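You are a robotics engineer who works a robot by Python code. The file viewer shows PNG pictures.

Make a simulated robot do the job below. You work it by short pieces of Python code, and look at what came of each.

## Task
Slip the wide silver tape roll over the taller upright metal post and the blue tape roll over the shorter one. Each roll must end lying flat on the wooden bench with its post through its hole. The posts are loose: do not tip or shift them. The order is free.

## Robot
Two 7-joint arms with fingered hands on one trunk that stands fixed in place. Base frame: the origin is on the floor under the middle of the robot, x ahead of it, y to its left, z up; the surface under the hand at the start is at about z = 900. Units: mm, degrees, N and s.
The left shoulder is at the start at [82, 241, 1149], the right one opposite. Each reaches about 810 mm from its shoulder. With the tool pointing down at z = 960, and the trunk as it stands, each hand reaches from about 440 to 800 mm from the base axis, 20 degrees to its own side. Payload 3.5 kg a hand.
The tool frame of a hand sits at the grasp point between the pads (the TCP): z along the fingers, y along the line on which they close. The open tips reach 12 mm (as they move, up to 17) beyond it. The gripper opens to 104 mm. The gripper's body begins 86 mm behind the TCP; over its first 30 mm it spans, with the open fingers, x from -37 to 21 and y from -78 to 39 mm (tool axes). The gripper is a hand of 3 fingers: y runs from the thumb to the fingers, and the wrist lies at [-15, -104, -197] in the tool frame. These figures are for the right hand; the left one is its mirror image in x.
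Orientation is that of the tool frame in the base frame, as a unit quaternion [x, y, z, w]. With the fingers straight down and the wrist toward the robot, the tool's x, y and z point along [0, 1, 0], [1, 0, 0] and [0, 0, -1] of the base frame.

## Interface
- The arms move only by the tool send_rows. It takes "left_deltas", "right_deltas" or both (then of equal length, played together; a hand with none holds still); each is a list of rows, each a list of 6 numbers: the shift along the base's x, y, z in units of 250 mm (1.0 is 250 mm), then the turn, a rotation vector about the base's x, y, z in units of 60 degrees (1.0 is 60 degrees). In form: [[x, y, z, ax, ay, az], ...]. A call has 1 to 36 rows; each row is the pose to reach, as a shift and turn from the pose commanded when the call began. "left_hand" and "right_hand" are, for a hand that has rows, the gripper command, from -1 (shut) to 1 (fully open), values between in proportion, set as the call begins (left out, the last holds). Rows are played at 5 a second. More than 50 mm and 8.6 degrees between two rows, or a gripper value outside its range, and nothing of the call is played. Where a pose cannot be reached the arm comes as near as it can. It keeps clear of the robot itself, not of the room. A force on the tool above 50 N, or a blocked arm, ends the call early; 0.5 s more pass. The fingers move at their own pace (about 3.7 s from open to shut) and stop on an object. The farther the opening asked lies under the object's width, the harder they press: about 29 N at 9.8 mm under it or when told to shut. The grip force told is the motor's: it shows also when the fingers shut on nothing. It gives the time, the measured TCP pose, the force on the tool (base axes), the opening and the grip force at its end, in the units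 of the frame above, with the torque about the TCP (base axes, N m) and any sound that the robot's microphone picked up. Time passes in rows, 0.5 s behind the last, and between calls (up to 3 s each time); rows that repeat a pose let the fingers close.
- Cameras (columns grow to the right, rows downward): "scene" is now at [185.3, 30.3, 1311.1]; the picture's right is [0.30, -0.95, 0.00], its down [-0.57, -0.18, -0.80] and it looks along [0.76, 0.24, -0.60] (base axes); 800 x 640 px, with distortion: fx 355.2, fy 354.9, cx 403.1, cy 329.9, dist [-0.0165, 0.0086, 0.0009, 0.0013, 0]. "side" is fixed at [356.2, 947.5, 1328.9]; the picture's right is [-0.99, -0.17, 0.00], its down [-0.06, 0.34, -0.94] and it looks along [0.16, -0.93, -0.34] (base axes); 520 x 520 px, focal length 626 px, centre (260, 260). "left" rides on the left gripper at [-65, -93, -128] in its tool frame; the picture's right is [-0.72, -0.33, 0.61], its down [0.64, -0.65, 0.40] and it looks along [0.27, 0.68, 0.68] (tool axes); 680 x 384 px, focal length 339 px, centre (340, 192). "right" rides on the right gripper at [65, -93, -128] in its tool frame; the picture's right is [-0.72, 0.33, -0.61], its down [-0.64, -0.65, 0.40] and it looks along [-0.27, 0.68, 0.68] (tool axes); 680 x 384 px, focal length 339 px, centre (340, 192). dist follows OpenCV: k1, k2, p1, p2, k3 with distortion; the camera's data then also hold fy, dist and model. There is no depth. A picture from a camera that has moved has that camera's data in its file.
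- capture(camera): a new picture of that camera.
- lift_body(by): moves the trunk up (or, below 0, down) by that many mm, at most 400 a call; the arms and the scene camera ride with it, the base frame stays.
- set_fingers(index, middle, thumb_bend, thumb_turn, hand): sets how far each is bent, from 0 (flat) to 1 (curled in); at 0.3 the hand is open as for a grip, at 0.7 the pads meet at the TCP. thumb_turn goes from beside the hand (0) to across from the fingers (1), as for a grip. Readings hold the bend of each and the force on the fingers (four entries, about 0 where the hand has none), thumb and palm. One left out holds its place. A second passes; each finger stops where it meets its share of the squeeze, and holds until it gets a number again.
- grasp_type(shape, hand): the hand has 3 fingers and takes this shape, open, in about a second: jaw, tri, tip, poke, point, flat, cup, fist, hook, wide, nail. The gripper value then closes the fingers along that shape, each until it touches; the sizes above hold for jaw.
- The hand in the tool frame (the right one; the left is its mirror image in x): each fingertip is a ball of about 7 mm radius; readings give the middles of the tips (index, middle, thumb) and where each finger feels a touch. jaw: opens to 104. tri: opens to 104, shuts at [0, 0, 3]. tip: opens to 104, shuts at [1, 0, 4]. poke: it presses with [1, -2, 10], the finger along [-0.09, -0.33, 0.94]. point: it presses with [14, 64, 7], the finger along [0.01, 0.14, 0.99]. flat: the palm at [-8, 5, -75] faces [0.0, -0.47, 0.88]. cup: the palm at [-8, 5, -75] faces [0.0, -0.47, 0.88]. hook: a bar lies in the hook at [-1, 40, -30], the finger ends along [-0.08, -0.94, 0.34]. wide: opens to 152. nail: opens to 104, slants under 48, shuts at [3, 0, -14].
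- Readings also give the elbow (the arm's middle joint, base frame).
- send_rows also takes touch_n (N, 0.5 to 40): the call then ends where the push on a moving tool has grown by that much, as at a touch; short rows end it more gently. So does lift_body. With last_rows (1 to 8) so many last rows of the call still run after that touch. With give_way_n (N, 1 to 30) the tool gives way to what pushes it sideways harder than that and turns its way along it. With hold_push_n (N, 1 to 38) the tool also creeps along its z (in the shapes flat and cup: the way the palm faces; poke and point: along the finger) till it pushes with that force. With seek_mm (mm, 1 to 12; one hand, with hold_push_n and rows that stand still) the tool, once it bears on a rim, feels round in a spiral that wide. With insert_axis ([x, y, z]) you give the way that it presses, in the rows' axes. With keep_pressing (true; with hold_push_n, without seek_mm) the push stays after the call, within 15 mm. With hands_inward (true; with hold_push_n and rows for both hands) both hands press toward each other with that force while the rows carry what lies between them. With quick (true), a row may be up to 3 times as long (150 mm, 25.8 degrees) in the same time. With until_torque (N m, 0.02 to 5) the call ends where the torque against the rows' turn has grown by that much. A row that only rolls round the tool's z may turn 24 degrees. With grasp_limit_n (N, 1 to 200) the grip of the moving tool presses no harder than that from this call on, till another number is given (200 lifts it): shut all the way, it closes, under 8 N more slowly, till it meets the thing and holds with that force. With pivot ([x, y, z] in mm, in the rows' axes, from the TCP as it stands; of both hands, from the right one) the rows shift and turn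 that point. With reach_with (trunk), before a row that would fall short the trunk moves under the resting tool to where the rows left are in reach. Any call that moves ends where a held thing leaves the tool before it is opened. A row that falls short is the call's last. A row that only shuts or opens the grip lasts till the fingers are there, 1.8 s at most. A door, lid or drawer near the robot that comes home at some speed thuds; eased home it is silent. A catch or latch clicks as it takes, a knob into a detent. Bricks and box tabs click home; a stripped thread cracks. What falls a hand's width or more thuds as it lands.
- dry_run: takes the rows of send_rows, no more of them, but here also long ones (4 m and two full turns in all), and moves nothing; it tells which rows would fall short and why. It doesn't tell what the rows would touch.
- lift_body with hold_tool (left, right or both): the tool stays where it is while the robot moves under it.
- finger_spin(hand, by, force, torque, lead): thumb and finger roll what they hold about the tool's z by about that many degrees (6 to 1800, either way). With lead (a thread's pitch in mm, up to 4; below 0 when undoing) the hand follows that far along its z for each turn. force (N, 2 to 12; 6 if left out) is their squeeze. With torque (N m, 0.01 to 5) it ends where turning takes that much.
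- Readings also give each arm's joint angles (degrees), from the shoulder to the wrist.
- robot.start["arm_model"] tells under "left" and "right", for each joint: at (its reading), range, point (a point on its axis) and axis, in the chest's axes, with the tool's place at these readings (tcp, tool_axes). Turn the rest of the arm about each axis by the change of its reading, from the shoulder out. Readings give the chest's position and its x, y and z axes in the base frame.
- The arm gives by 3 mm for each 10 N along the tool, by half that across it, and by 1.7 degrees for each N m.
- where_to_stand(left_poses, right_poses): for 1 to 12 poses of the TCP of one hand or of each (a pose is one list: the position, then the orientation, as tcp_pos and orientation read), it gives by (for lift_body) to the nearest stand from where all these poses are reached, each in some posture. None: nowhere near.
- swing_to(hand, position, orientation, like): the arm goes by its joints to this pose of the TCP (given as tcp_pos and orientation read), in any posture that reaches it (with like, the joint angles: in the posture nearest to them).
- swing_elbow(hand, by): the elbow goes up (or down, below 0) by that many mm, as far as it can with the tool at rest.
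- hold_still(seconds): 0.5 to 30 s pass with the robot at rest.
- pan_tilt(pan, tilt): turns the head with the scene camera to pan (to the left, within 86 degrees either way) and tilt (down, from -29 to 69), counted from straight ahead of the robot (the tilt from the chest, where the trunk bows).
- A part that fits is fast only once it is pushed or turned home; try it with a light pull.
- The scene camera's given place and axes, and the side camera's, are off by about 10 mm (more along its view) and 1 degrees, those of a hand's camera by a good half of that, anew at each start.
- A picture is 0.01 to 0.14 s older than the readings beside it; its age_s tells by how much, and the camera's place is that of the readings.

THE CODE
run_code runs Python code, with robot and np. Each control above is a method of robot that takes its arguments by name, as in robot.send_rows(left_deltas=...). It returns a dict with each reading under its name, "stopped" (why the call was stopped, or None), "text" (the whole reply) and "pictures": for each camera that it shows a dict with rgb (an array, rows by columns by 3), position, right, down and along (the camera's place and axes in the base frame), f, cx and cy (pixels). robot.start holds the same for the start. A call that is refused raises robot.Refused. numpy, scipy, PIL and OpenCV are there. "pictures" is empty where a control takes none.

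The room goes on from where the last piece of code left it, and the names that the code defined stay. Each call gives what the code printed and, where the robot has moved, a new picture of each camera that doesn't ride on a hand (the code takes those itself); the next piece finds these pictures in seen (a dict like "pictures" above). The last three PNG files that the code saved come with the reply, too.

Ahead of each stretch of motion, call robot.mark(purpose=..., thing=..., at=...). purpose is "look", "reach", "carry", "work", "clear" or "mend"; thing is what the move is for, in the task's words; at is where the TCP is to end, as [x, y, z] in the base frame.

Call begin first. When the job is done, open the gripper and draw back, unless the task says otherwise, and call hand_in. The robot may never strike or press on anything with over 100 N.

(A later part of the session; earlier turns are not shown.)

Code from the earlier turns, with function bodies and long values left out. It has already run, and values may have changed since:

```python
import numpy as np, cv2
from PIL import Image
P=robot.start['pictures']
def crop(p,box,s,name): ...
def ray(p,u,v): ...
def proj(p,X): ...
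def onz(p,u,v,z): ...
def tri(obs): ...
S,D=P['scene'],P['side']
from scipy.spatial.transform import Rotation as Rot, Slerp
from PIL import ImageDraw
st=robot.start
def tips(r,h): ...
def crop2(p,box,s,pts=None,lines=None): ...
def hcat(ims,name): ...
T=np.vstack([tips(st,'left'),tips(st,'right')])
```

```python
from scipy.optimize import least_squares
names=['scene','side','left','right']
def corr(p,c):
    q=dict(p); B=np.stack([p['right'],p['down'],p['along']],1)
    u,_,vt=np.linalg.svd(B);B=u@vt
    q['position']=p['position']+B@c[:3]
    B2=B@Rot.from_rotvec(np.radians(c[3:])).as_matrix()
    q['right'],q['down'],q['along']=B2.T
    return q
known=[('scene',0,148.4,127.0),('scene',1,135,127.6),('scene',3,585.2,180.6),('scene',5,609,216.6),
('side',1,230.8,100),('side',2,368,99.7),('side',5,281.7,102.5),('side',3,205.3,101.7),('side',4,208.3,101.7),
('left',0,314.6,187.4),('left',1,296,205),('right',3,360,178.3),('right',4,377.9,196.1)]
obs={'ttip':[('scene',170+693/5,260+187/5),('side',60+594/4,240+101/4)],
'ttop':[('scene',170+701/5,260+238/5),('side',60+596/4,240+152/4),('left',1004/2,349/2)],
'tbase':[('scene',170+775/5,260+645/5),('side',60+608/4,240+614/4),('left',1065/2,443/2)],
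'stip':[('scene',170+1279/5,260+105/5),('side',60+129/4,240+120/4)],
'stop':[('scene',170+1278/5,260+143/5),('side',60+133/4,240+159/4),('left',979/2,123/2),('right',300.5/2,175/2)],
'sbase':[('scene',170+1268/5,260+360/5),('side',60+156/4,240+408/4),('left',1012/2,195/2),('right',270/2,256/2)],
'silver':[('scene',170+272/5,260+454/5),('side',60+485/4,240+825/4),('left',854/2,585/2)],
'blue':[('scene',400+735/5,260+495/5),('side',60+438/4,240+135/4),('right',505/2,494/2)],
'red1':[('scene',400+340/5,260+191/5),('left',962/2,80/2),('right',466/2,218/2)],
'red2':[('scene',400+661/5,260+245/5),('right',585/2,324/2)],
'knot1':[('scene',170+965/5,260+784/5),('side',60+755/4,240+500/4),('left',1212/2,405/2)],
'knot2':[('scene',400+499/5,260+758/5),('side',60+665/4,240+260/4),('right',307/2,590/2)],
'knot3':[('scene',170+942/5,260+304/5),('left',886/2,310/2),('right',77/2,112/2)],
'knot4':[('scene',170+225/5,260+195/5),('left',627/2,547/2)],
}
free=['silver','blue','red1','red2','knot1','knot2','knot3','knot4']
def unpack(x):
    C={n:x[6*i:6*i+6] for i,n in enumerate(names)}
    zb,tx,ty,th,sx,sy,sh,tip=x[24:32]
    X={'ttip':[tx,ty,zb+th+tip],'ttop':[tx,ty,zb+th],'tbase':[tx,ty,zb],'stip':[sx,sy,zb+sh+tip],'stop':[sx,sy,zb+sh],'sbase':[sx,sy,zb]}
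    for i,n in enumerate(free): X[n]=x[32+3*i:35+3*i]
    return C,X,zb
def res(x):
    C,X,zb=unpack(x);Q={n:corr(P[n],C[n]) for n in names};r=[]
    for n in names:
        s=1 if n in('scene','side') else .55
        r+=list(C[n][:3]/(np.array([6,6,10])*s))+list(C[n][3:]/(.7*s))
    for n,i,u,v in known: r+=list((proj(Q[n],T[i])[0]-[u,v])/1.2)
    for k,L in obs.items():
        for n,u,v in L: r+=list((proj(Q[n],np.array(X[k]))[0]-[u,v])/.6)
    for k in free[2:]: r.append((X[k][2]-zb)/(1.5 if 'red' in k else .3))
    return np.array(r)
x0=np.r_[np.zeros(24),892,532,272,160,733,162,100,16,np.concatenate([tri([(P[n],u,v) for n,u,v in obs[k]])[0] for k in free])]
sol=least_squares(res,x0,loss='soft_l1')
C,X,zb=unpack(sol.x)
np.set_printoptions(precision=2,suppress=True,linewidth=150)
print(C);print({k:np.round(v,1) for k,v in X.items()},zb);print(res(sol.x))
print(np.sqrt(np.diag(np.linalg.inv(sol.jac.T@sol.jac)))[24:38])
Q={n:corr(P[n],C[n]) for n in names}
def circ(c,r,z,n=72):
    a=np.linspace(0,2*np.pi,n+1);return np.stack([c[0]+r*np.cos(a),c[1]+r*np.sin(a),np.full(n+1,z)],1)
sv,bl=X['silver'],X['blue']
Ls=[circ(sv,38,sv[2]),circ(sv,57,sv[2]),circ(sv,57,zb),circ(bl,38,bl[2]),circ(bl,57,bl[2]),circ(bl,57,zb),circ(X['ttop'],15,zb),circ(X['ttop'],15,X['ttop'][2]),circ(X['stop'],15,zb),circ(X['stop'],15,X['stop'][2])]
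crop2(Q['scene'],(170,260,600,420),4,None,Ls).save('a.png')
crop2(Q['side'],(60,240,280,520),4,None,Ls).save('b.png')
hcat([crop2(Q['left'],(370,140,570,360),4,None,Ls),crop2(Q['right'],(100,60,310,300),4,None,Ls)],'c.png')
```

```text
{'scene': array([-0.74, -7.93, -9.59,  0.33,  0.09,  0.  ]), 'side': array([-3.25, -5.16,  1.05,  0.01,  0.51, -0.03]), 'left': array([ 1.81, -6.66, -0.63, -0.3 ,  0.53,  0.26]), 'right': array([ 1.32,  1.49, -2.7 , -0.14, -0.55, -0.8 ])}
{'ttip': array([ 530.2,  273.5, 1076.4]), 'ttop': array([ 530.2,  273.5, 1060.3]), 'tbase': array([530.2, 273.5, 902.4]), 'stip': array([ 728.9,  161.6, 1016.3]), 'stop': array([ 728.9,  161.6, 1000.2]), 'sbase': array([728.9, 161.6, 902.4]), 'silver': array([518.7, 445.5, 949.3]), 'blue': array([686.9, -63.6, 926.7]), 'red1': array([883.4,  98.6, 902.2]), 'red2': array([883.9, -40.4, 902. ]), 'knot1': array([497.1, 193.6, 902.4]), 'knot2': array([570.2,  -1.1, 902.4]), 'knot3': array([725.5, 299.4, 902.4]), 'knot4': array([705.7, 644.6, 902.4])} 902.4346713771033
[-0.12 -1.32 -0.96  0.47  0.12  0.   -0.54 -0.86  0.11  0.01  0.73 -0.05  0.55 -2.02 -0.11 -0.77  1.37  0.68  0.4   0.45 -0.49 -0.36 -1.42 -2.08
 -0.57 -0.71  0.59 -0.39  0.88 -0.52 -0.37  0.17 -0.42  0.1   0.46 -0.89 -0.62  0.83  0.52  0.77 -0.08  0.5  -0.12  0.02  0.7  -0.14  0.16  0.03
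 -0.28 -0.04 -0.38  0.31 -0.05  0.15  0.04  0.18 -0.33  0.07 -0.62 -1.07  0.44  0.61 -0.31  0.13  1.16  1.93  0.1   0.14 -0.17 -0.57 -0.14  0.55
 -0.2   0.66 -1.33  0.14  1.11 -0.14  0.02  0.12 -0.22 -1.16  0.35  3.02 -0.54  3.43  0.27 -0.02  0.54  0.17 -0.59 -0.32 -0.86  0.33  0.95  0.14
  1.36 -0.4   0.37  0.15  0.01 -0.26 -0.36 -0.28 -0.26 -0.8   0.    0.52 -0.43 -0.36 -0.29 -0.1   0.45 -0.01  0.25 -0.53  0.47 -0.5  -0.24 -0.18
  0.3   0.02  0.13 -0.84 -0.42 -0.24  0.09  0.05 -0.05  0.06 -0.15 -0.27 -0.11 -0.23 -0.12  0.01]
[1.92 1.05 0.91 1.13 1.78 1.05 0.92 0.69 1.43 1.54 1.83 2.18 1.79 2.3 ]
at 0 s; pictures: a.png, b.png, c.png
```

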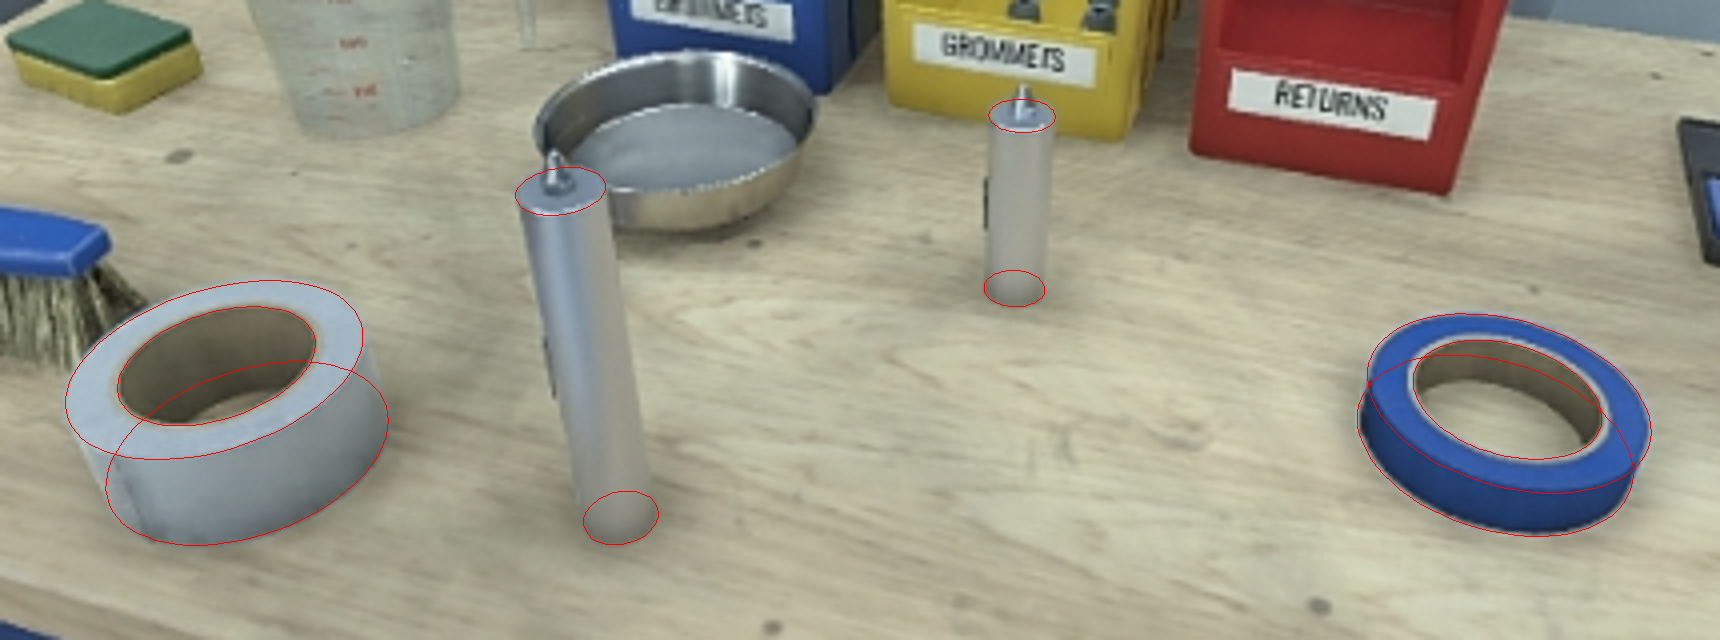

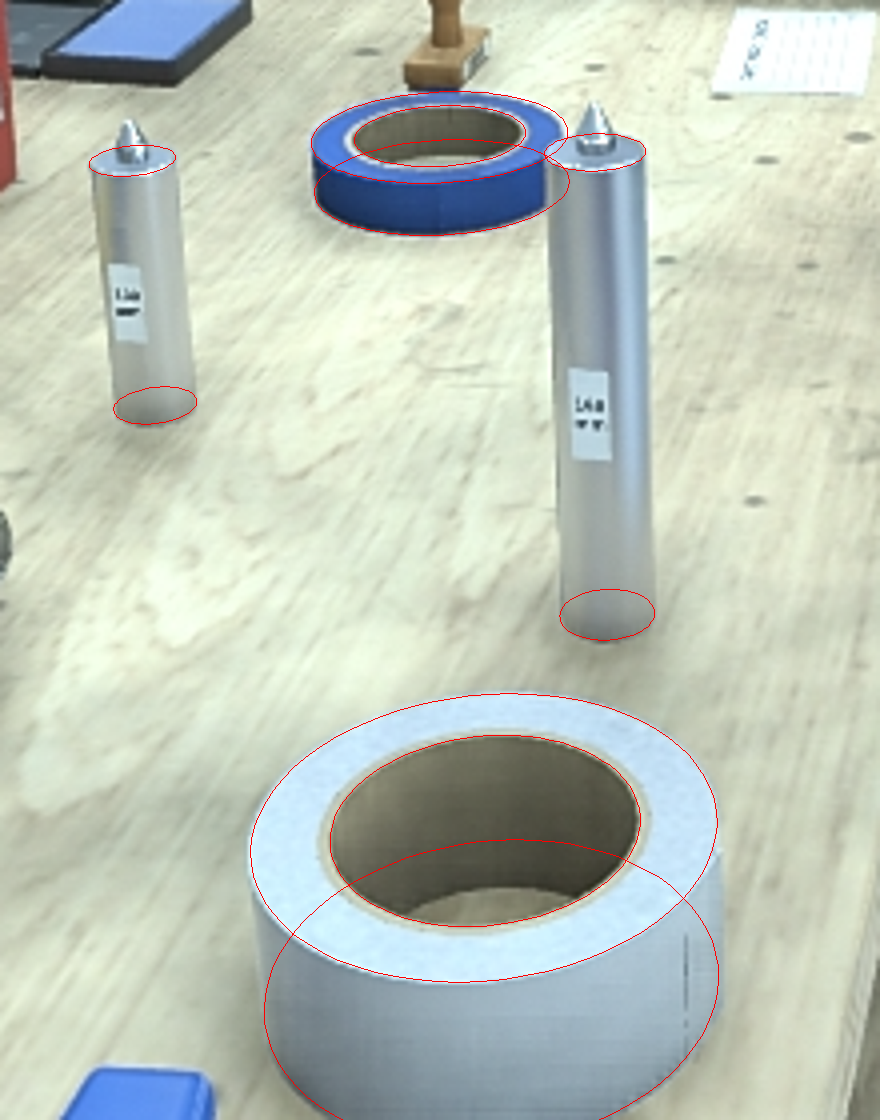

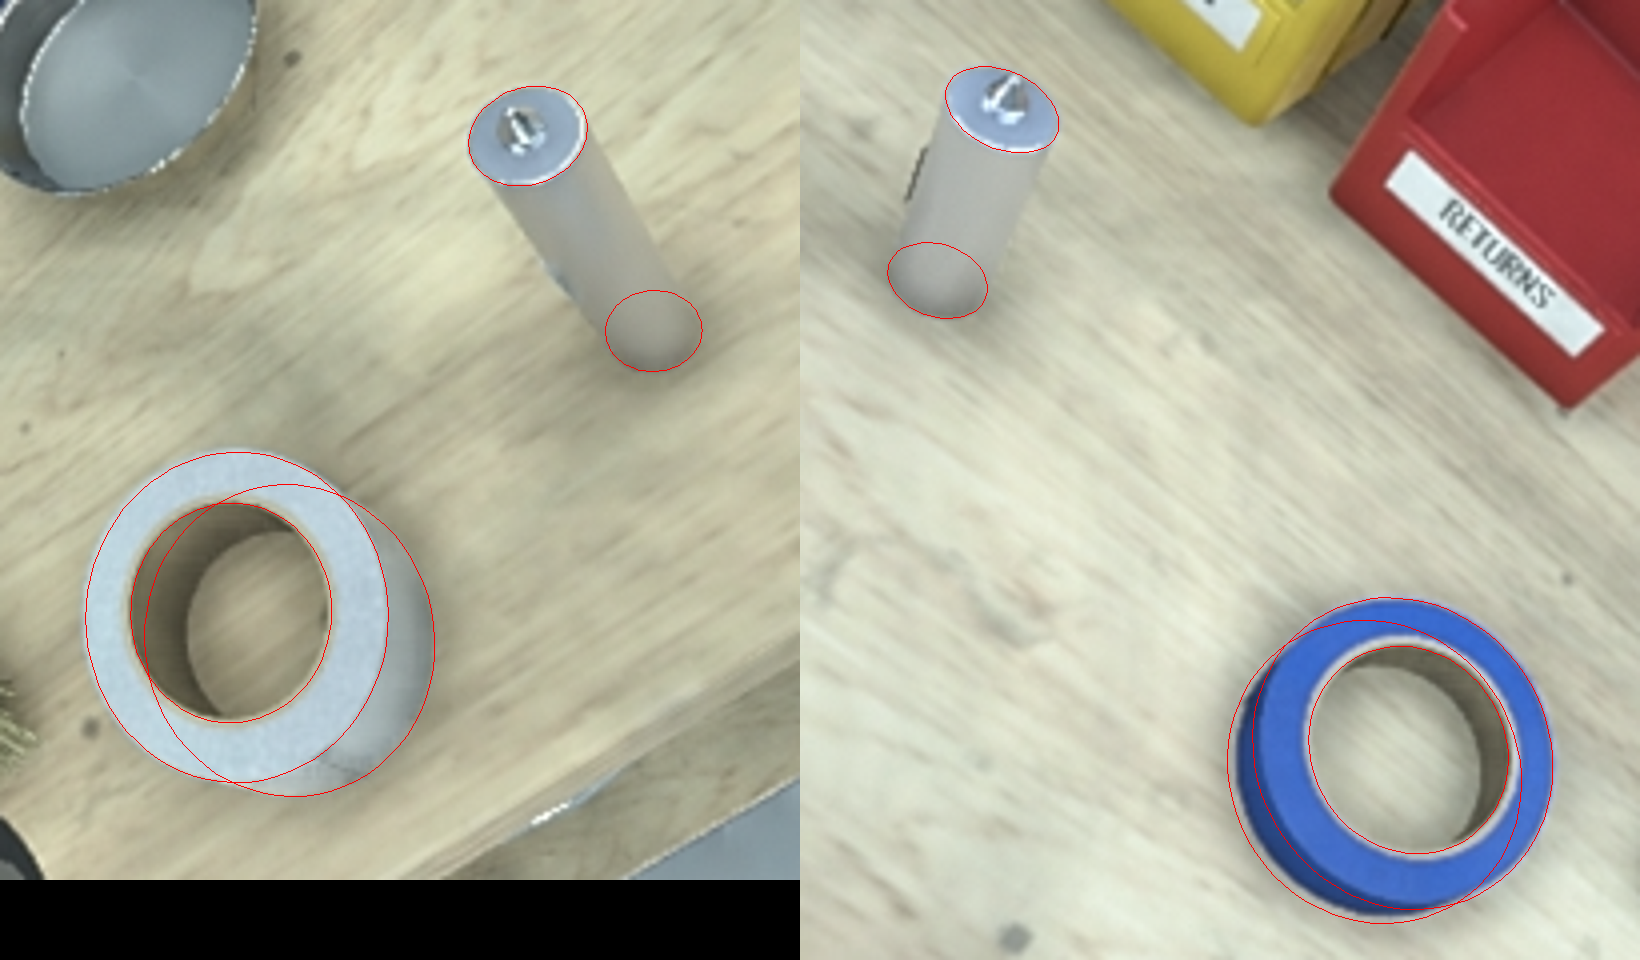

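```python
print('brush end',tri([(Q['scene'],170+135/5,260+297/5),(Q['left'],712/2,600/2)]), onz(Q['left'],757/2,648/2,901),onz(Q['left'],720/2,685/2,901),onz(Q['scene'],125,338,901))
print('stamp knob',tri([(Q['scene'],400+1231/5,260+430/5),(Q['side'],171,230)]),onz(Q['scene'],400+1075/5,260+567/5,901),onz(Q['scene'],400+1270/5,260+603/5,901))
print('bowl',onz(Q['left'],810/2,318/2,903),onz(Q['scene'],170+850/5,260+238/5,935))
print('bench edge',onz(Q['scene'],10,352,901),onz(Q['scene'],400,462,901),onz(Q['scene'],790,578,901))
AM=st['arm_model']
CH=(np.array(st['chest position']),np.array(st['chest axes']).T)
def fk(h,q,ch=None):
    ch=ch or CH
    m=AM[h];R=np.eye(3);t=np.zeros(3);pts=[]
    for i in range(7):
        p=np.array(m['point'][i]);a=np.array(m['axis'][i]);a=a/np.linalg.norm(a)
        pts.append(R@p+t)
        Ri=Rot.from_rotvec(a*np.radians(q[i]-m['at'][i])).as_matrix()
        t=R@(p-Ri@p)+t;R=R@Ri
    tcp=R@np.array(m['tcp'])+t;A=R@np.array(m['tool_axes']).T
    return ch[1]@tcp+ch[0],Rot.from_matrix(ch[1]@A),np.array(pts)@ch[1].T+ch[0]
for h in('left','right'):
    p,R_,pts=fk(h,AM[h]['at']);print(p,R_.as_quat(),pts[3],pts[5],R_.inv().apply(pts[5]-p))
def ori(h,yaw,tilt):
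    a,t=np.radians([yaw,tilt]);zh=np.array([np.cos(a),np.sin(a),0])
    z=zh*np.sin(t)+np.array([0,0,-np.cos(t)])
    y=np.array([-np.sin(a),np.cos(a),0])*(1 if h=='left' else -1)
    return Rot.from_matrix(np.stack([np.cross(y,z),y,z],1))
def ik(h,p,R,q0,ch=None):
    rg=np.array(AM[h]['range']);q0=np.clip(q0,rg[:,0]+.01,rg[:,1]-.01)
    def f(q):
        a,b,_=fk(h,q,ch);return np.r_[a-p,(b*R.inv()).as_rotvec()*300,(q-q0)*.05]
    s=least_squares(f,q0,bounds=(rg[:,0],rg[:,1]),max_nfev=40);return s.x,np.linalg.norm(s.fun[:6])
def row(p0,R0,p,R): return list((np.array(p)-p0)/250)+list((R*R0.inv()).as_rotvec(degrees=True)/60)
def pose(r,h): return np.array(r[h+'_tcp_pos'],float),Rot.from_quat(r[h+'_orientation'])
p0,R0=pose(st,'left')
for yaw in(-20,-40,-60):
    R1=ori('left',yaw,55);W=[([519,446,1000],R1),([519,446,930],R1),([519,446,1130],R1),([531,274,1130],R1),([531,274,930],R1)]
    q=np.array(AM['left']['at']);pp,RR=p0,R0
    for p,R in W:
        sl=Slerp([0,1],Rot.concatenate([RR,R]))
        for s in np.linspace(0,1,5)[1:]: q,e=ik('left',pp+(np.array(p)-pp)*s,sl(s),q)
        pp,RR=np.array(p,float),R;print(yaw,p,q.round(),round(e,1),fk('left',q)[2][[3,5]].round().tolist())
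    print(robot.dry_run(left_deltas=[row(p0,R0,p,R) for p,R in W])['text'])
```

```text
brush end (array([574.1, 552.2, 952.8]), [0.2, 0.2]) [542.58 557.95 901.  ] [535.47 603.3  901.  ] [534.71 712.84 901.  ]
stamp knob (array([ 727.8, -210.5,  961.4]), [0.8, 0.8]) [ 716.84 -181.99  901.  ] [ 717.73 -242.06  901.  ]
bowl [777.2  357.52 903.  ] [714.64 332.57 935.  ]
bench edge [437.5  879.13 901.  ] [442.6  117.16 901.  ] [ 438.45 -305.62  901.  ]
[ 416.58  384.9  1282.07] [ 0.71  0.71 -0.   -0.  ] [ 198.88  502.8  1244.95] [ 312.16  400.   1479.29] [  15.09 -104.46 -197.2 ]
[ 547.   -38.6 1234. ] [ 0.71  0.71  0.   -0.  ] [ 347.24 -277.3  1292.52] [ 442.48  -53.7  1431.24] [ -15.07 -104.52 -197.24]
-20 [519, 446, 1000] [ 105.   95. -105.  130.   20.  -58.  149.] 0.1 [[83.0, 543.0, 1142.0], [323.0, 406.0, 1101.0]]
-20 [519, 446, 930] [  98.   91. -114.  126.    4.  -55.  164.] 0.0 [[103.0, 542.0, 1137.0], [323.0, 406.0, 1031.0]]
-20 [519, 446, 1130] [117.  94. -88. 129.  47. -71. 128.] 0.0 [[92.0, 543.0, 1153.0], [323.0, 406.0, 1231.0]]
-20 [531, 274, 1130] [ 117.   63.  -89.  137.   44. -100.  156.] 0.0 [[240.0, 495.0, 1197.0], [335.0, 234.0, 1231.0]]
-20 [531, 274, 930] [  85.   61. -102.  134.    6.  -92.  172.] 0.0 [[246.0, 490.0, 1100.0], [335.0, 234.0, 1031.0]]
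every row is in reach
left fingertips at the last pose, as now bent (base frame): [[556.0, 327.0, 932.0], [548.0, 331.0, 918.0], [512.0, 219.0, 928.0]]
-40 [519, 446, 1000] [ 115.  102. -112.  120.   42.  -30.  115.] 0.1 [[51.0, 540.0, 1129.0], [322.0, 475.0, 1101.0]]
-40 [519, 446, 930] [ 120.   99. -132.  116.   15.  -23.  138.] 0.0 [[65.0, 541.0, 1122.0], [321.0, 475.0, 1031.0]]
-40 [519, 446, 1130] [126.  99. -96. 119.  69. -52.  96.] 0.0 [[66.0, 542.0, 1138.0], [321.0, 475.0, 1231.0]]
-40 [531, 274, 1130] [125.  77. -97. 136.  49. -70. 137.] 0.0 [[172.0, 527.0, 1186.0], [333.0, 303.0, 1231.0]]
-40 [531, 274, 930] [  96.   74. -113.  133.    1.  -60.  164.] 0.0 [[190.0, 522.0, 1130.0], [333.0, 303.0, 1031.0]]
every row is in reach
left fingertips at the last pose, as now bent (base frame): [[573.0, 315.0, 932.0], [567.0, 322.0, 918.0], [494.0, 228.0, 928.0]]
-60 [519, 446, 1000] [ 106.   99. -104.  104.  114.  -22.   36.] 0.1 [[66.0, 542.0, 1140.0], [343.0, 541.0, 1101.0]]
-60 [519, 446, 930] [ 112.   95. -124.  100.  140.  -12.    7.] 0.1 [[83.0, 542.0, 1133.0], [343.0, 541.0, 1031.0]]
-60 [519, 446, 1130] [118.  97. -91. 103. 105. -46.  53.] 0.0 [[76.0, 543.0, 1147.0], [343.0, 541.0, 1231.0]]
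-60 [531, 274, 1130] [117.  84. -90. 127.  69. -47. 104.] 0.0 [[141.0, 537.0, 1167.0], [355.0, 369.0, 1231.0]]
-60 [531, 274, 930] [  88.   82. -102.  124.    8.  -27.  145.] 0.1 [[151.0, 534.0, 1128.0], [355.0, 369.0, 1031.0]]
every row is in reach
left fingertips at the last pose, as now bent (base frame): [[584.0, 298.0, 932.0], [581.0, 307.0, 918.0], [481.0, 244.0, 928.0]]
at 0 s; pictures: scene, side
```

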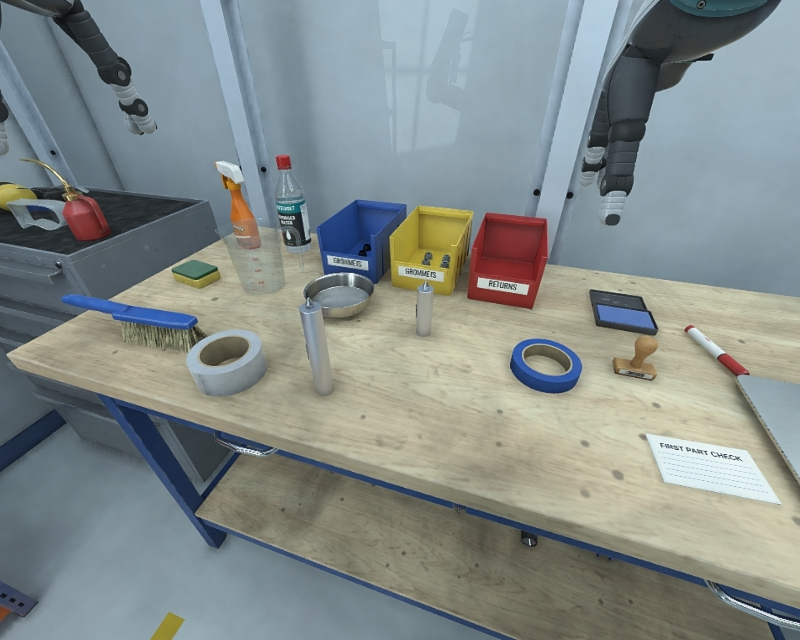

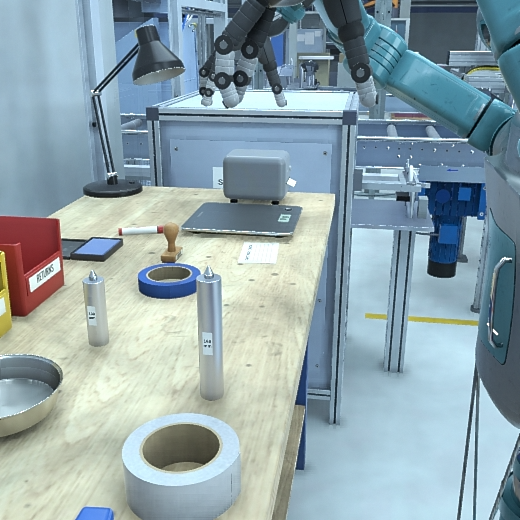

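```python
p0,R0=pose(st,'right')
for y1,y2,tl in((35,60,45),(45,75,45),(45,90,45),(20,40,45)):
    R1=ori('right',y1,tl);R2=ori('right',y2,tl);W=[([687,-64,980],R1),([687,-64,917],R1),([687,-64,1060],R1),([729,162,1060],R2),([729,162,915],R2)]
    q=np.array(AM['right']['at']);pp,RR=p0,R0
    for p,R in W:
        sl=Slerp([0,1],Rot.concatenate([RR,R]))
        for s in np.linspace(0,1,4)[1:]: q,e=ik('right',pp+(np.array(p)-pp)*s,sl(s),q)
        pp,RR=np.array(p,float),R;print(y1,y2,p,q.round(),round(e,1),fk('right',q)[2][[3,5]].round().tolist())
    print(robot.dry_run(right_deltas=[row(p0,R0,p,R) for p,R in W])['text'])
    print(robot.where_to_stand(right_poses=[list(p)+list(R.as_quat()) for p,R in W])['text'])
```

```text
35 60 [687, -64, 980] [  89.   19.  -82.   88. -156.   84.  -40.] 0.0 [[372.0, -311.0, 1094.0], [504.0, -65.0, 1109.0]]
35 60 [687, -64, 917] [  83.   18.  -85.   84. -162.   79.  -36.] 0.0 [[366.0, -307.0, 1064.0], [504.0, -65.0, 1046.0]]
35 60 [687, -64, 1060] [  96.   18.  -77.   88. -149.   89.  -46.] 0.0 [[378.0, -308.0, 1135.0], [504.0, -65.0, 1189.0]]
35 60 [729, 162, 1060] [ 103.  -23.  -82.   23. -131.   50.  -76.] 1.9 [[349.0, -97.0, 1166.0], [562.0, 83.0, 1188.0]]
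35 60 [729, 162, 915] [  88.  -23.  -90.   21. -143.   38.  -64.] 8.9 [[343.0, -97.0, 1091.0], [556.0, 78.0, 1044.0]]
right hand would fall short: row 5 (row 5: joint 2 at its end (1 is at the shoulder); short by 60.0 mm and 0.0 degrees; the last pose is in reach with the trunk moved by -150.0 mm; with reach_with the robot looks for a place from which the rows are in reach)
right fingertips at the last pose, as now bent (base frame): [[782.0, 139.0, 917.0], [777.0, 129.0, 904.0], [678.0, 193.0, 913.0]]
by: None
45 75 [687, -64, 980] [  86.   23.  -78.   90. -154.   75.  -50.] 0.0 [[364.0, -336.0, 1086.0], [507.0, -96.0, 1109.0]]
45 75 [687, -64, 917] [  80.   23.  -81.   87. -161.   69.  -46.] 0.0 [[356.0, -332.0, 1056.0], [507.0, -96.0, 1046.0]]
45 75 [687, -64, 1060] [  94.   23.  -74.   90. -147.   80.  -55.] 0.0 [[371.0, -333.0, 1126.0], [507.0, -96.0, 1189.0]]
45 75 [729, 162, 1060] [ 100.  -21.  -65.   18. -126.   43. -106.] 0.7 [[354.0, -107.0, 1162.0], [588.0, 44.0, 1189.0]]
45 75 [729, 162, 915] [  87.  -23.  -77.   13. -125.   27. -104.] 7.5 [[344.0, -98.0, 1093.0], [582.0, 40.0, 1044.0]]
right hand would fall short: row 5 (row 5: joint 2 at its end (1 is at the shoulder); short by 36.0 mm and 0.0 degrees; the last pose is in reach with the trunk moved by -150.0 mm; with reach_with the robot looks for a place from which the rows are in reach)
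right fingertips at the last pose, as now bent (base frame): [[786.0, 154.0, 917.0], [784.0, 142.0, 904.0], [672.0, 179.0, 913.0]]
by: None
45 90 [687, -64, 980] [  86.   23.  -78.   90. -154.   75.  -50.] 0.0 [[364.0, -336.0, 1086.0], [507.0, -96.0, 1109.0]]
45 90 [687, -64, 917] [  80.   23.  -81.   87. -161.   69.  -46.] 0.0 [[356.0, -332.0, 1056.0], [507.0, -96.0, 1046.0]]
45 90 [687, -64, 1060] [  94.   23.  -74.   90. -147.   80.  -55.] 0.0 [[371.0, -333.0, 1126.0], [507.0, -96.0, 1189.0]]
45 90 [729, 162, 1060] [ 100.  -21.  -56.   12. -108.   42. -139.] 14.4 [[357.0, -113.0, 1167.0], [609.0, 7.0, 1185.0]]
45 90 [729, 162, 915] [  85.  -20.  -58.   11. -109.   29. -146.] 22.2 [[352.0, -113.0, 1095.0], [601.0, 5.0, 1044.0]]
right hand would fall short: row 4, 5 (row 4: the arm is stretched; short by 19.0 mm and 4.0 degrees; the last pose is in reach with the trunk moved by -200.0 mm; with reach_with the robot looks for a place from which the rows are in reach)
right fingertips at the last pose, as now bent (base frame): [[787.0, 169.0, 917.0], [788.0, 158.0, 904.0], [670.0, 164.0, 913.0]]
by: None
20 40 [687, -64, 980] [  91.   10.  -85.   79. -155.   95.  -29.] 0.0 [[382.0, -266.0, 1106.0], [510.0, -17.0, 1109.0]]
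20 40 [687, -64, 917] [  86.    9.  -89.   76. -159.   90.  -25.] 0.0 [[376.0, -261.0, 1074.0], [510.0, -17.0, 1046.0]]
20 40 [687, -64, 1060] [  99.   10.  -81.   79. -149.  100.  -35.] 0.0 [[385.0, -264.0, 1147.0], [510.0, -17.0, 1189.0]]
20 40 [729, 162, 1060] [ 104.  -23.  -90.   33. -139.   66.  -49.] 29.0 [[348.0, -97.0, 1169.0], [528.0, 117.0, 1183.0]]
20 40 [729, 162, 915] [  87.  -23.  -90.   31. -156.   59.  -41.] 35.6 [[342.0, -97.0, 1088.0], [525.0, 111.0, 1045.0]]
right hand would fall short: row 4, 5 (row 4: joint 2 at its end (1 is at the shoulder); short by 48.0 mm and 4.0 degrees; the last pose is in reach with the trunk moved by -150.0 mm; with reach_with the robot looks for a place from which the rows are in reach)
right fingertips at the last pose, as now bent (base frame): [[771.0, 122.0, 917.0], [763.0, 114.0, 904.0], [692.0, 208.0, 913.0]]
by: None
at 0 s; pictures: scene, side
```

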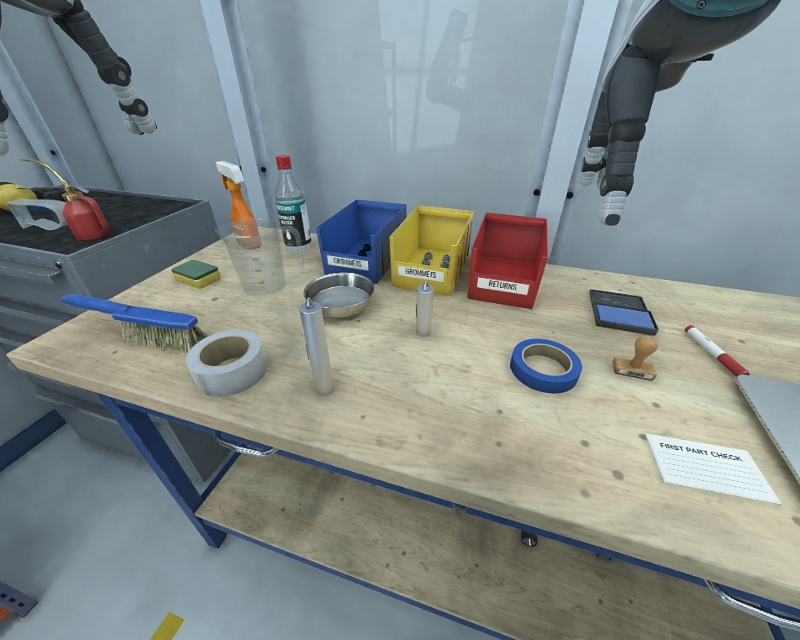

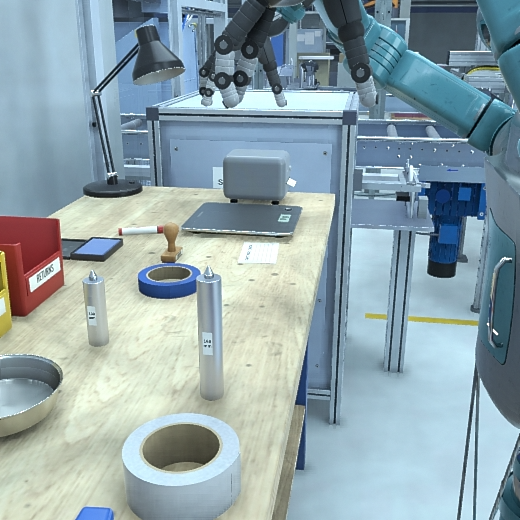

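```python
p0,R0=pose(st,'right')
for y2,tl in((65,45),(75,45),(70,50),(78,50),(70,55),(78,55)):
    R1=ori('right',45,tl);R2=ori('right',y2,tl);W=[([687,-64,980],R1),([687,-64,917],R1),([687,-64,1060],R1),([726,158,1060],R2),([726,158,918],R2)]
    print(y2,tl,robot.dry_run(right_deltas=[row(p0,R0,p,R) for p,R in W])['text'].split('\n')[0])
    print([robot.where_to_stand(right_poses=[list(p)+list(R.as_quat()) for p,R in w])['text'] for w in (W[1:2],W[3:4],W[4:5],W[3:],W)])
p0,R0=pose(st,'left')
for y1,y2,tl in((-40,-10,45),(-30,0,45),(-45,-20,45)):
    Rs=ori('left',-40,55);R1=ori('left',y1,tl);R2=ori('left',y2,tl);W=[([519,446,930],Rs),([531,274,1130],Rs),([687,-64,980],R1),([687,-64,917],R1),([687,-64,1060],R1),([729,162,1060],R2),([729,162,915],R2)]
    q=np.array(AM['left']['at']);pp,RR=p0,R0
    for p,R in W:
        sl=Slerp([0,1],Rot.concatenate([RR,R]))
        for s in np.linspace(0,1,4)[1:]: q,e=ik('left',pp+(np.array(p)-pp)*s,sl(s),q)
        pp,RR=np.array(p,float),R;print(y1,y2,p,q.round(),round(e,1),fk('left',q)[2][[3,5]].round().tolist())
    print(robot.dry_run(left_deltas=[row(p0,R0,p,R) for p,R in W])['text'])
```

```text
65 45 every row is in reach
['by: 0.0', 'by: None', 'by: -200.0', 'by: None', 'by: None']
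75 45 right hand would fall short: row 5 (row 5: joint 2 at its end (1 is at the shoulder); short by 12.0 mm and 0.0 degrees; the last pose is in reach with the trunk moved by -150.0 mm; with reach_with the robot looks for a place from which the rows are in reach)
['by: 0.0', 'by: None', 'by: -200.0', 'by: None', 'by: None']
70 50 every row is in reach
['by: 0.0', 'by: -100.0', 'by: -200.0', 'by: -200.0', 'by: -200.0']
78 50 every row is in reach
['by: 0.0', 'by: -100.0', 'by: -200.0', 'by: -200.0', 'by: -200.0']
70 55 every row is in reach
['by: 0.0', 'by: -100.0', 'by: -200.0', 'by: -200.0', 'by: -200.0']
78 55 every row is in reach
['by: 0.0', 'by: -200.0', 'by: -200.0', 'by: -200.0', 'by: -200.0']
-40 -10 [519, 446, 930] [ 140.  104. -147.  116.   25.  -25.  123.] 0.3 [[56.0, 537.0, 1095.0], [321.0, 476.0, 1031.0]]
-40 -10 [531, 274, 1130] [ 153.   74. -129.  136.   49.  -64.  143.] 0.0 [[161.0, 523.0, 1223.0], [333.0, 303.0, 1231.0]]
-40 -10 [687, -64, 980] [ 112.   -5. -116.   68.   52.  -66.  158.] 0.1 [[377.0, 186.0, 1196.0], [505.0, -48.0, 1109.0]]
-40 -10 [687, -64, 917] [ 104.   -7. -120.   65.   46.  -63.  163.] 0.0 [[379.0, 176.0, 1157.0], [505.0, -48.0, 1046.0]]
-40 -10 [687, -64, 1060] [ 119.   -4. -111.   68.   59.  -69.  150.] 0.0 [[369.0, 192.0, 1236.0], [505.0, -48.0, 1189.0]]
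-40 -10 [729, 162, 1060] [ 120.   12. -117.   71.   60.  -80.  159.] 0.0 [[369.0, 280.0, 1241.0], [563.0, 85.0, 1189.0]]
-40 -10 [729, 162, 915] [ 106.    9. -123.   67.   50.  -74.  171.] 0.0 [[384.0, 265.0, 1162.0], [563.0, 85.0, 1044.0]]
every row is in reach
left fingertips at the last pose, as now bent (base frame): [[745.0, 219.0, 916.0], [734.0, 222.0, 903.0], [720.0, 104.0, 913.0]]
-30 0 [519, 446, 930] [ 140.  104. -147.  116.   25.  -25.  123.] 0.3 [[56.0, 537.0, 1095.0], [321.0, 476.0, 1031.0]]
-30 0 [531, 274, 1130] [ 153.   74. -129.  136.   49.  -64.  143.] 0.0 [[161.0, 523.0, 1223.0], [333.0, 303.0, 1231.0]]
-30 0 [687, -64, 980] [ 110.  -12. -116.   60.   55.  -74.  161.] 0.1 [[371.0, 154.0, 1186.0], [505.0, -79.0, 1109.0]]
-30 0 [687, -64, 917] [ 103.  -14. -120.   56.   50.  -71.  165.] 0.0 [[370.0, 144.0, 1147.0], [505.0, -79.0, 1046.0]]
-30 0 [687, -64, 1060] [ 118.  -10. -110.   60.   60.  -77.  153.] 0.0 [[364.0, 159.0, 1227.0], [505.0, -79.0, 1189.0]]
-30 0 [729, 162, 1060] [ 118.    6. -116.   61.   62.  -88.  161.] 0.0 [[375.0, 245.0, 1228.0], [579.0, 57.0, 1189.0]]
-30 0 [729, 162, 915] [ 103.    3. -122.   56.   55.  -80.  172.] 0.0 [[386.0, 231.0, 1148.0], [579.0, 57.0, 1044.0]]
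every row is in reach
left fingertips at the last pose, as now bent (base frame): [[735.0, 221.0, 916.0], [724.0, 222.0, 903.0], [730.0, 104.0, 913.0]]
-45 -20 [519, 446, 930] [ 140.  104. -147.  116.   25.  -25.  123.] 0.3 [[56.0, 537.0, 1095.0], [321.0, 476.0, 1031.0]]
-45 -20 [531, 274, 1130] [ 153.   74. -129.  136.   49.  -64.  143.] 0.0 [[161.0, 523.0, 1223.0], [333.0, 303.0, 1231.0]]
-45 -20 [687, -64, 980] [ 112.   -3. -117.   71.   50.  -61.  156.] 0.1 [[379.0, 200.0, 1199.0], [507.0, -32.0, 1109.0]]
-45 -20 [687, -64, 917] [ 105.   -5. -121.   68.   44.  -59.  161.] 0.0 [[382.0, 191.0, 1160.0], [507.0, -32.0, 1046.0]]
-45 -20 [687, -64, 1060] [ 120.   -1. -112.   71.   58.  -64.  147.] 0.0 [[370.0, 207.0, 1240.0], [507.0, -32.0, 1189.0]]
-45 -20 [729, 162, 1060] [ 122.   18. -118.   78.   57.  -72.  155.] 0.0 [[361.0, 311.0, 1247.0], [552.0, 115.0, 1189.0]]
-45 -20 [729, 162, 915] [ 107.   15. -124.   74.   45.  -66.  168.] 0.0 [[380.0, 296.0, 1169.0], [552.0, 115.0, 1044.0]]
every row is in reach
left fingertips at the last pose, as now bent (base frame): [[755.0, 215.0, 916.0], [744.0, 220.0, 903.0], [710.0, 107.0, 913.0]]
at 0 s; pictures: scene, side
```

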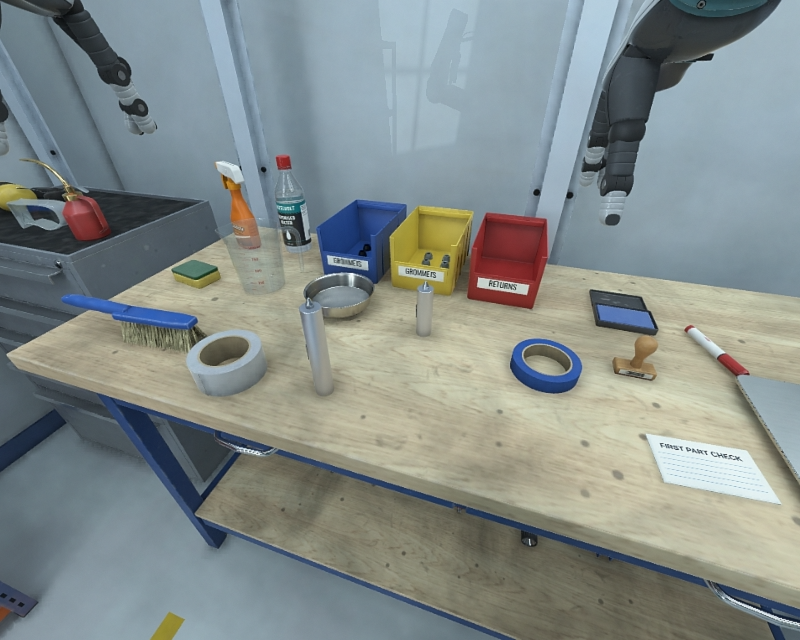

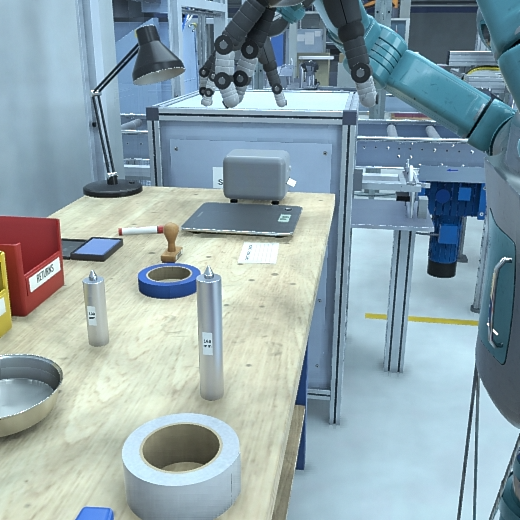

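```python
from math import comb
def bez(Pc,n=300):
    Pc=np.array(Pc,float);k=len(Pc)-1;t=np.linspace(0,1,n)[:,None]
    return sum(comb(k,i)*t**i*(1-t)**(k-i)*Pc[i] for i in range(k+1))
def path(p0,R0,ctrl,R1,n,rs=(0,1),curve=None):
    B=bez([p0]+list(ctrl)) if curve is None else curve
    L=np.r_[0,np.cumsum(np.linalg.norm(np.diff(B,axis=0),axis=1))];L/=L[-1]
    sl=Slerp([0,1],Rot.concatenate([R0,R1]));out=[]
    for i in range(1,n+1):
        s=.5-.5*np.cos(np.pi*i/n)
        p=np.array([np.interp(s,L,B[:,j]) for j in range(3)])
        out.append(row(p0,R0,p,sl(np.clip((s-rs[0])/(rs[1]-rs[0]),0,1))))
    d=np.diff(np.vstack([np.zeros(6),out]),axis=0)
    print('max step',np.linalg.norm(d[:,:3],axis=1).max()*250,np.linalg.norm(d[:,3:],axis=1).max()*60)
    return out
def show(r,h):
    print('stopped',r['stopped'],'t',r['time'],'chest',r['chest position'])
    for l in r['text'].split('\n'):
        if not l.startswith(('left_' if h=='right' else 'right_','chest','head','trunk','time')): print(l)
def cap(n): return corr(robot.capture(camera=n)['pictures'][n],C[n])
ZB=901.5
SV=np.array([518.8,445.7]);TP=np.array([530.2,273.5]);BL=np.array([687.3,-63.8]);SP=np.array([728.9,161.6])
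RL=ori('left',-40,55);zhL=np.array([np.cos(np.radians(-40)),np.sin(np.radians(-40)),0])
gL=np.r_[SV,931]+zhL*2
preL=gL+[0,0,62]-zhL*28
p0,R0=pose(st,'left')
rows=path(p0,R0,[preL+[0,0,130]-zhL*55,preL],RL,17,(0,.95))
print(robot.dry_run(left_deltas=rows)['text'])
robot.mark(purpose='reach',thing='wide silver tape roll',at=gL.tolist())
r=robot.grasp_type(shape='wide',hand='left');show(r,'left')
r=robot.send_rows(left_deltas=rows,left_hand=0.85);show(r,'left')
cmdL=(preL,RL)
c={n:cap(n) for n in('left','scene','side')}
Ls=[circ(SV,38,949.3),circ(SV,58,949.3),circ(SV,58,ZB)]
crop2(c['left'],(0,0,680,384),2,tips(r,'left'),Ls).save('a.png')
crop2(c['scene'],(40,220,360,460),4,tips(r,'left'),Ls).save('b.png')
crop2(c['side'],(40,240,400,520),3,tips(r,'left'),Ls).save('c.png')
```

```text
max step 29.634070129953564 7.0973217880099835
every row is in reach
left fingertips at the last pose, as now bent (base frame): [[541.0, 504.0, 995.0], [534.0, 510.0, 981.0], [462.0, 417.0, 991.0]]
stopped None t 0.9 chest [63.1, -0.7, 1152.6]
left_tcp_pos: [416.2, 385.2, 1283.0]
left_orientation: [0.707, 0.707, 0.0, -0.001]
left_ft_force: [0.3, 0.1, -0.2]
left_wrist_torque: [-0.02, -0.03, -0.01]
left_finger_gap: 148.3
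left_gripper_force: 0.1
left_shape: wide
left_bend: [0.15, 0.18, 0.0, 1.0]
left_finger forces: [0.0, 0.0, 0.0, 0.0, 0.0, 0.1]
left_fingertips: [[-6.2, 80.7, -12.7], [10.7, 79.8, -10.6], [-0.2, -83.4, -13.4]]
left_joint angles: [134.5, 65.2, -62.6, 95.5, 91.4, -115.2, 30.4]
left_elbow: [198.2, 507.1, 1248.5]
stopped None t 4.6 chest [63.0, -0.7, 1153.0]
left_tcp_pos: [498.3, 463.4, 990.9]
left_orientation: [0.304, 0.833, -0.157, 0.435]
left_ft_force: [1.0, -0.1, -0.7]
left_wrist_torque: [-0.01, 0.01, 0.0]
left_finger_gap: 140.5
left_gripper_force: 0.1
left_shape: wide
left_bend: [0.19, 0.2, 0.0, 1.0]
left_finger forces: [0.0, 0.0, 0.0, 0.1, 0.0, 0.0]
left_fingertips: [[-5.9, 76.9, -9.4], [11.0, 77.4, -8.3], [-1.0, -78.1, -10.2]]
left_joint angles: [111.7, 106.2, -110.7, 120.4, 45.1, -26.7, 109.7]
left_elbow: [28.9, 537.1, 1124.9]
left joints allow a turn about the tool's z of: [360.0, -160.0]
at 5 s; pictures: scene, side, a.png, b.png, c.png
```

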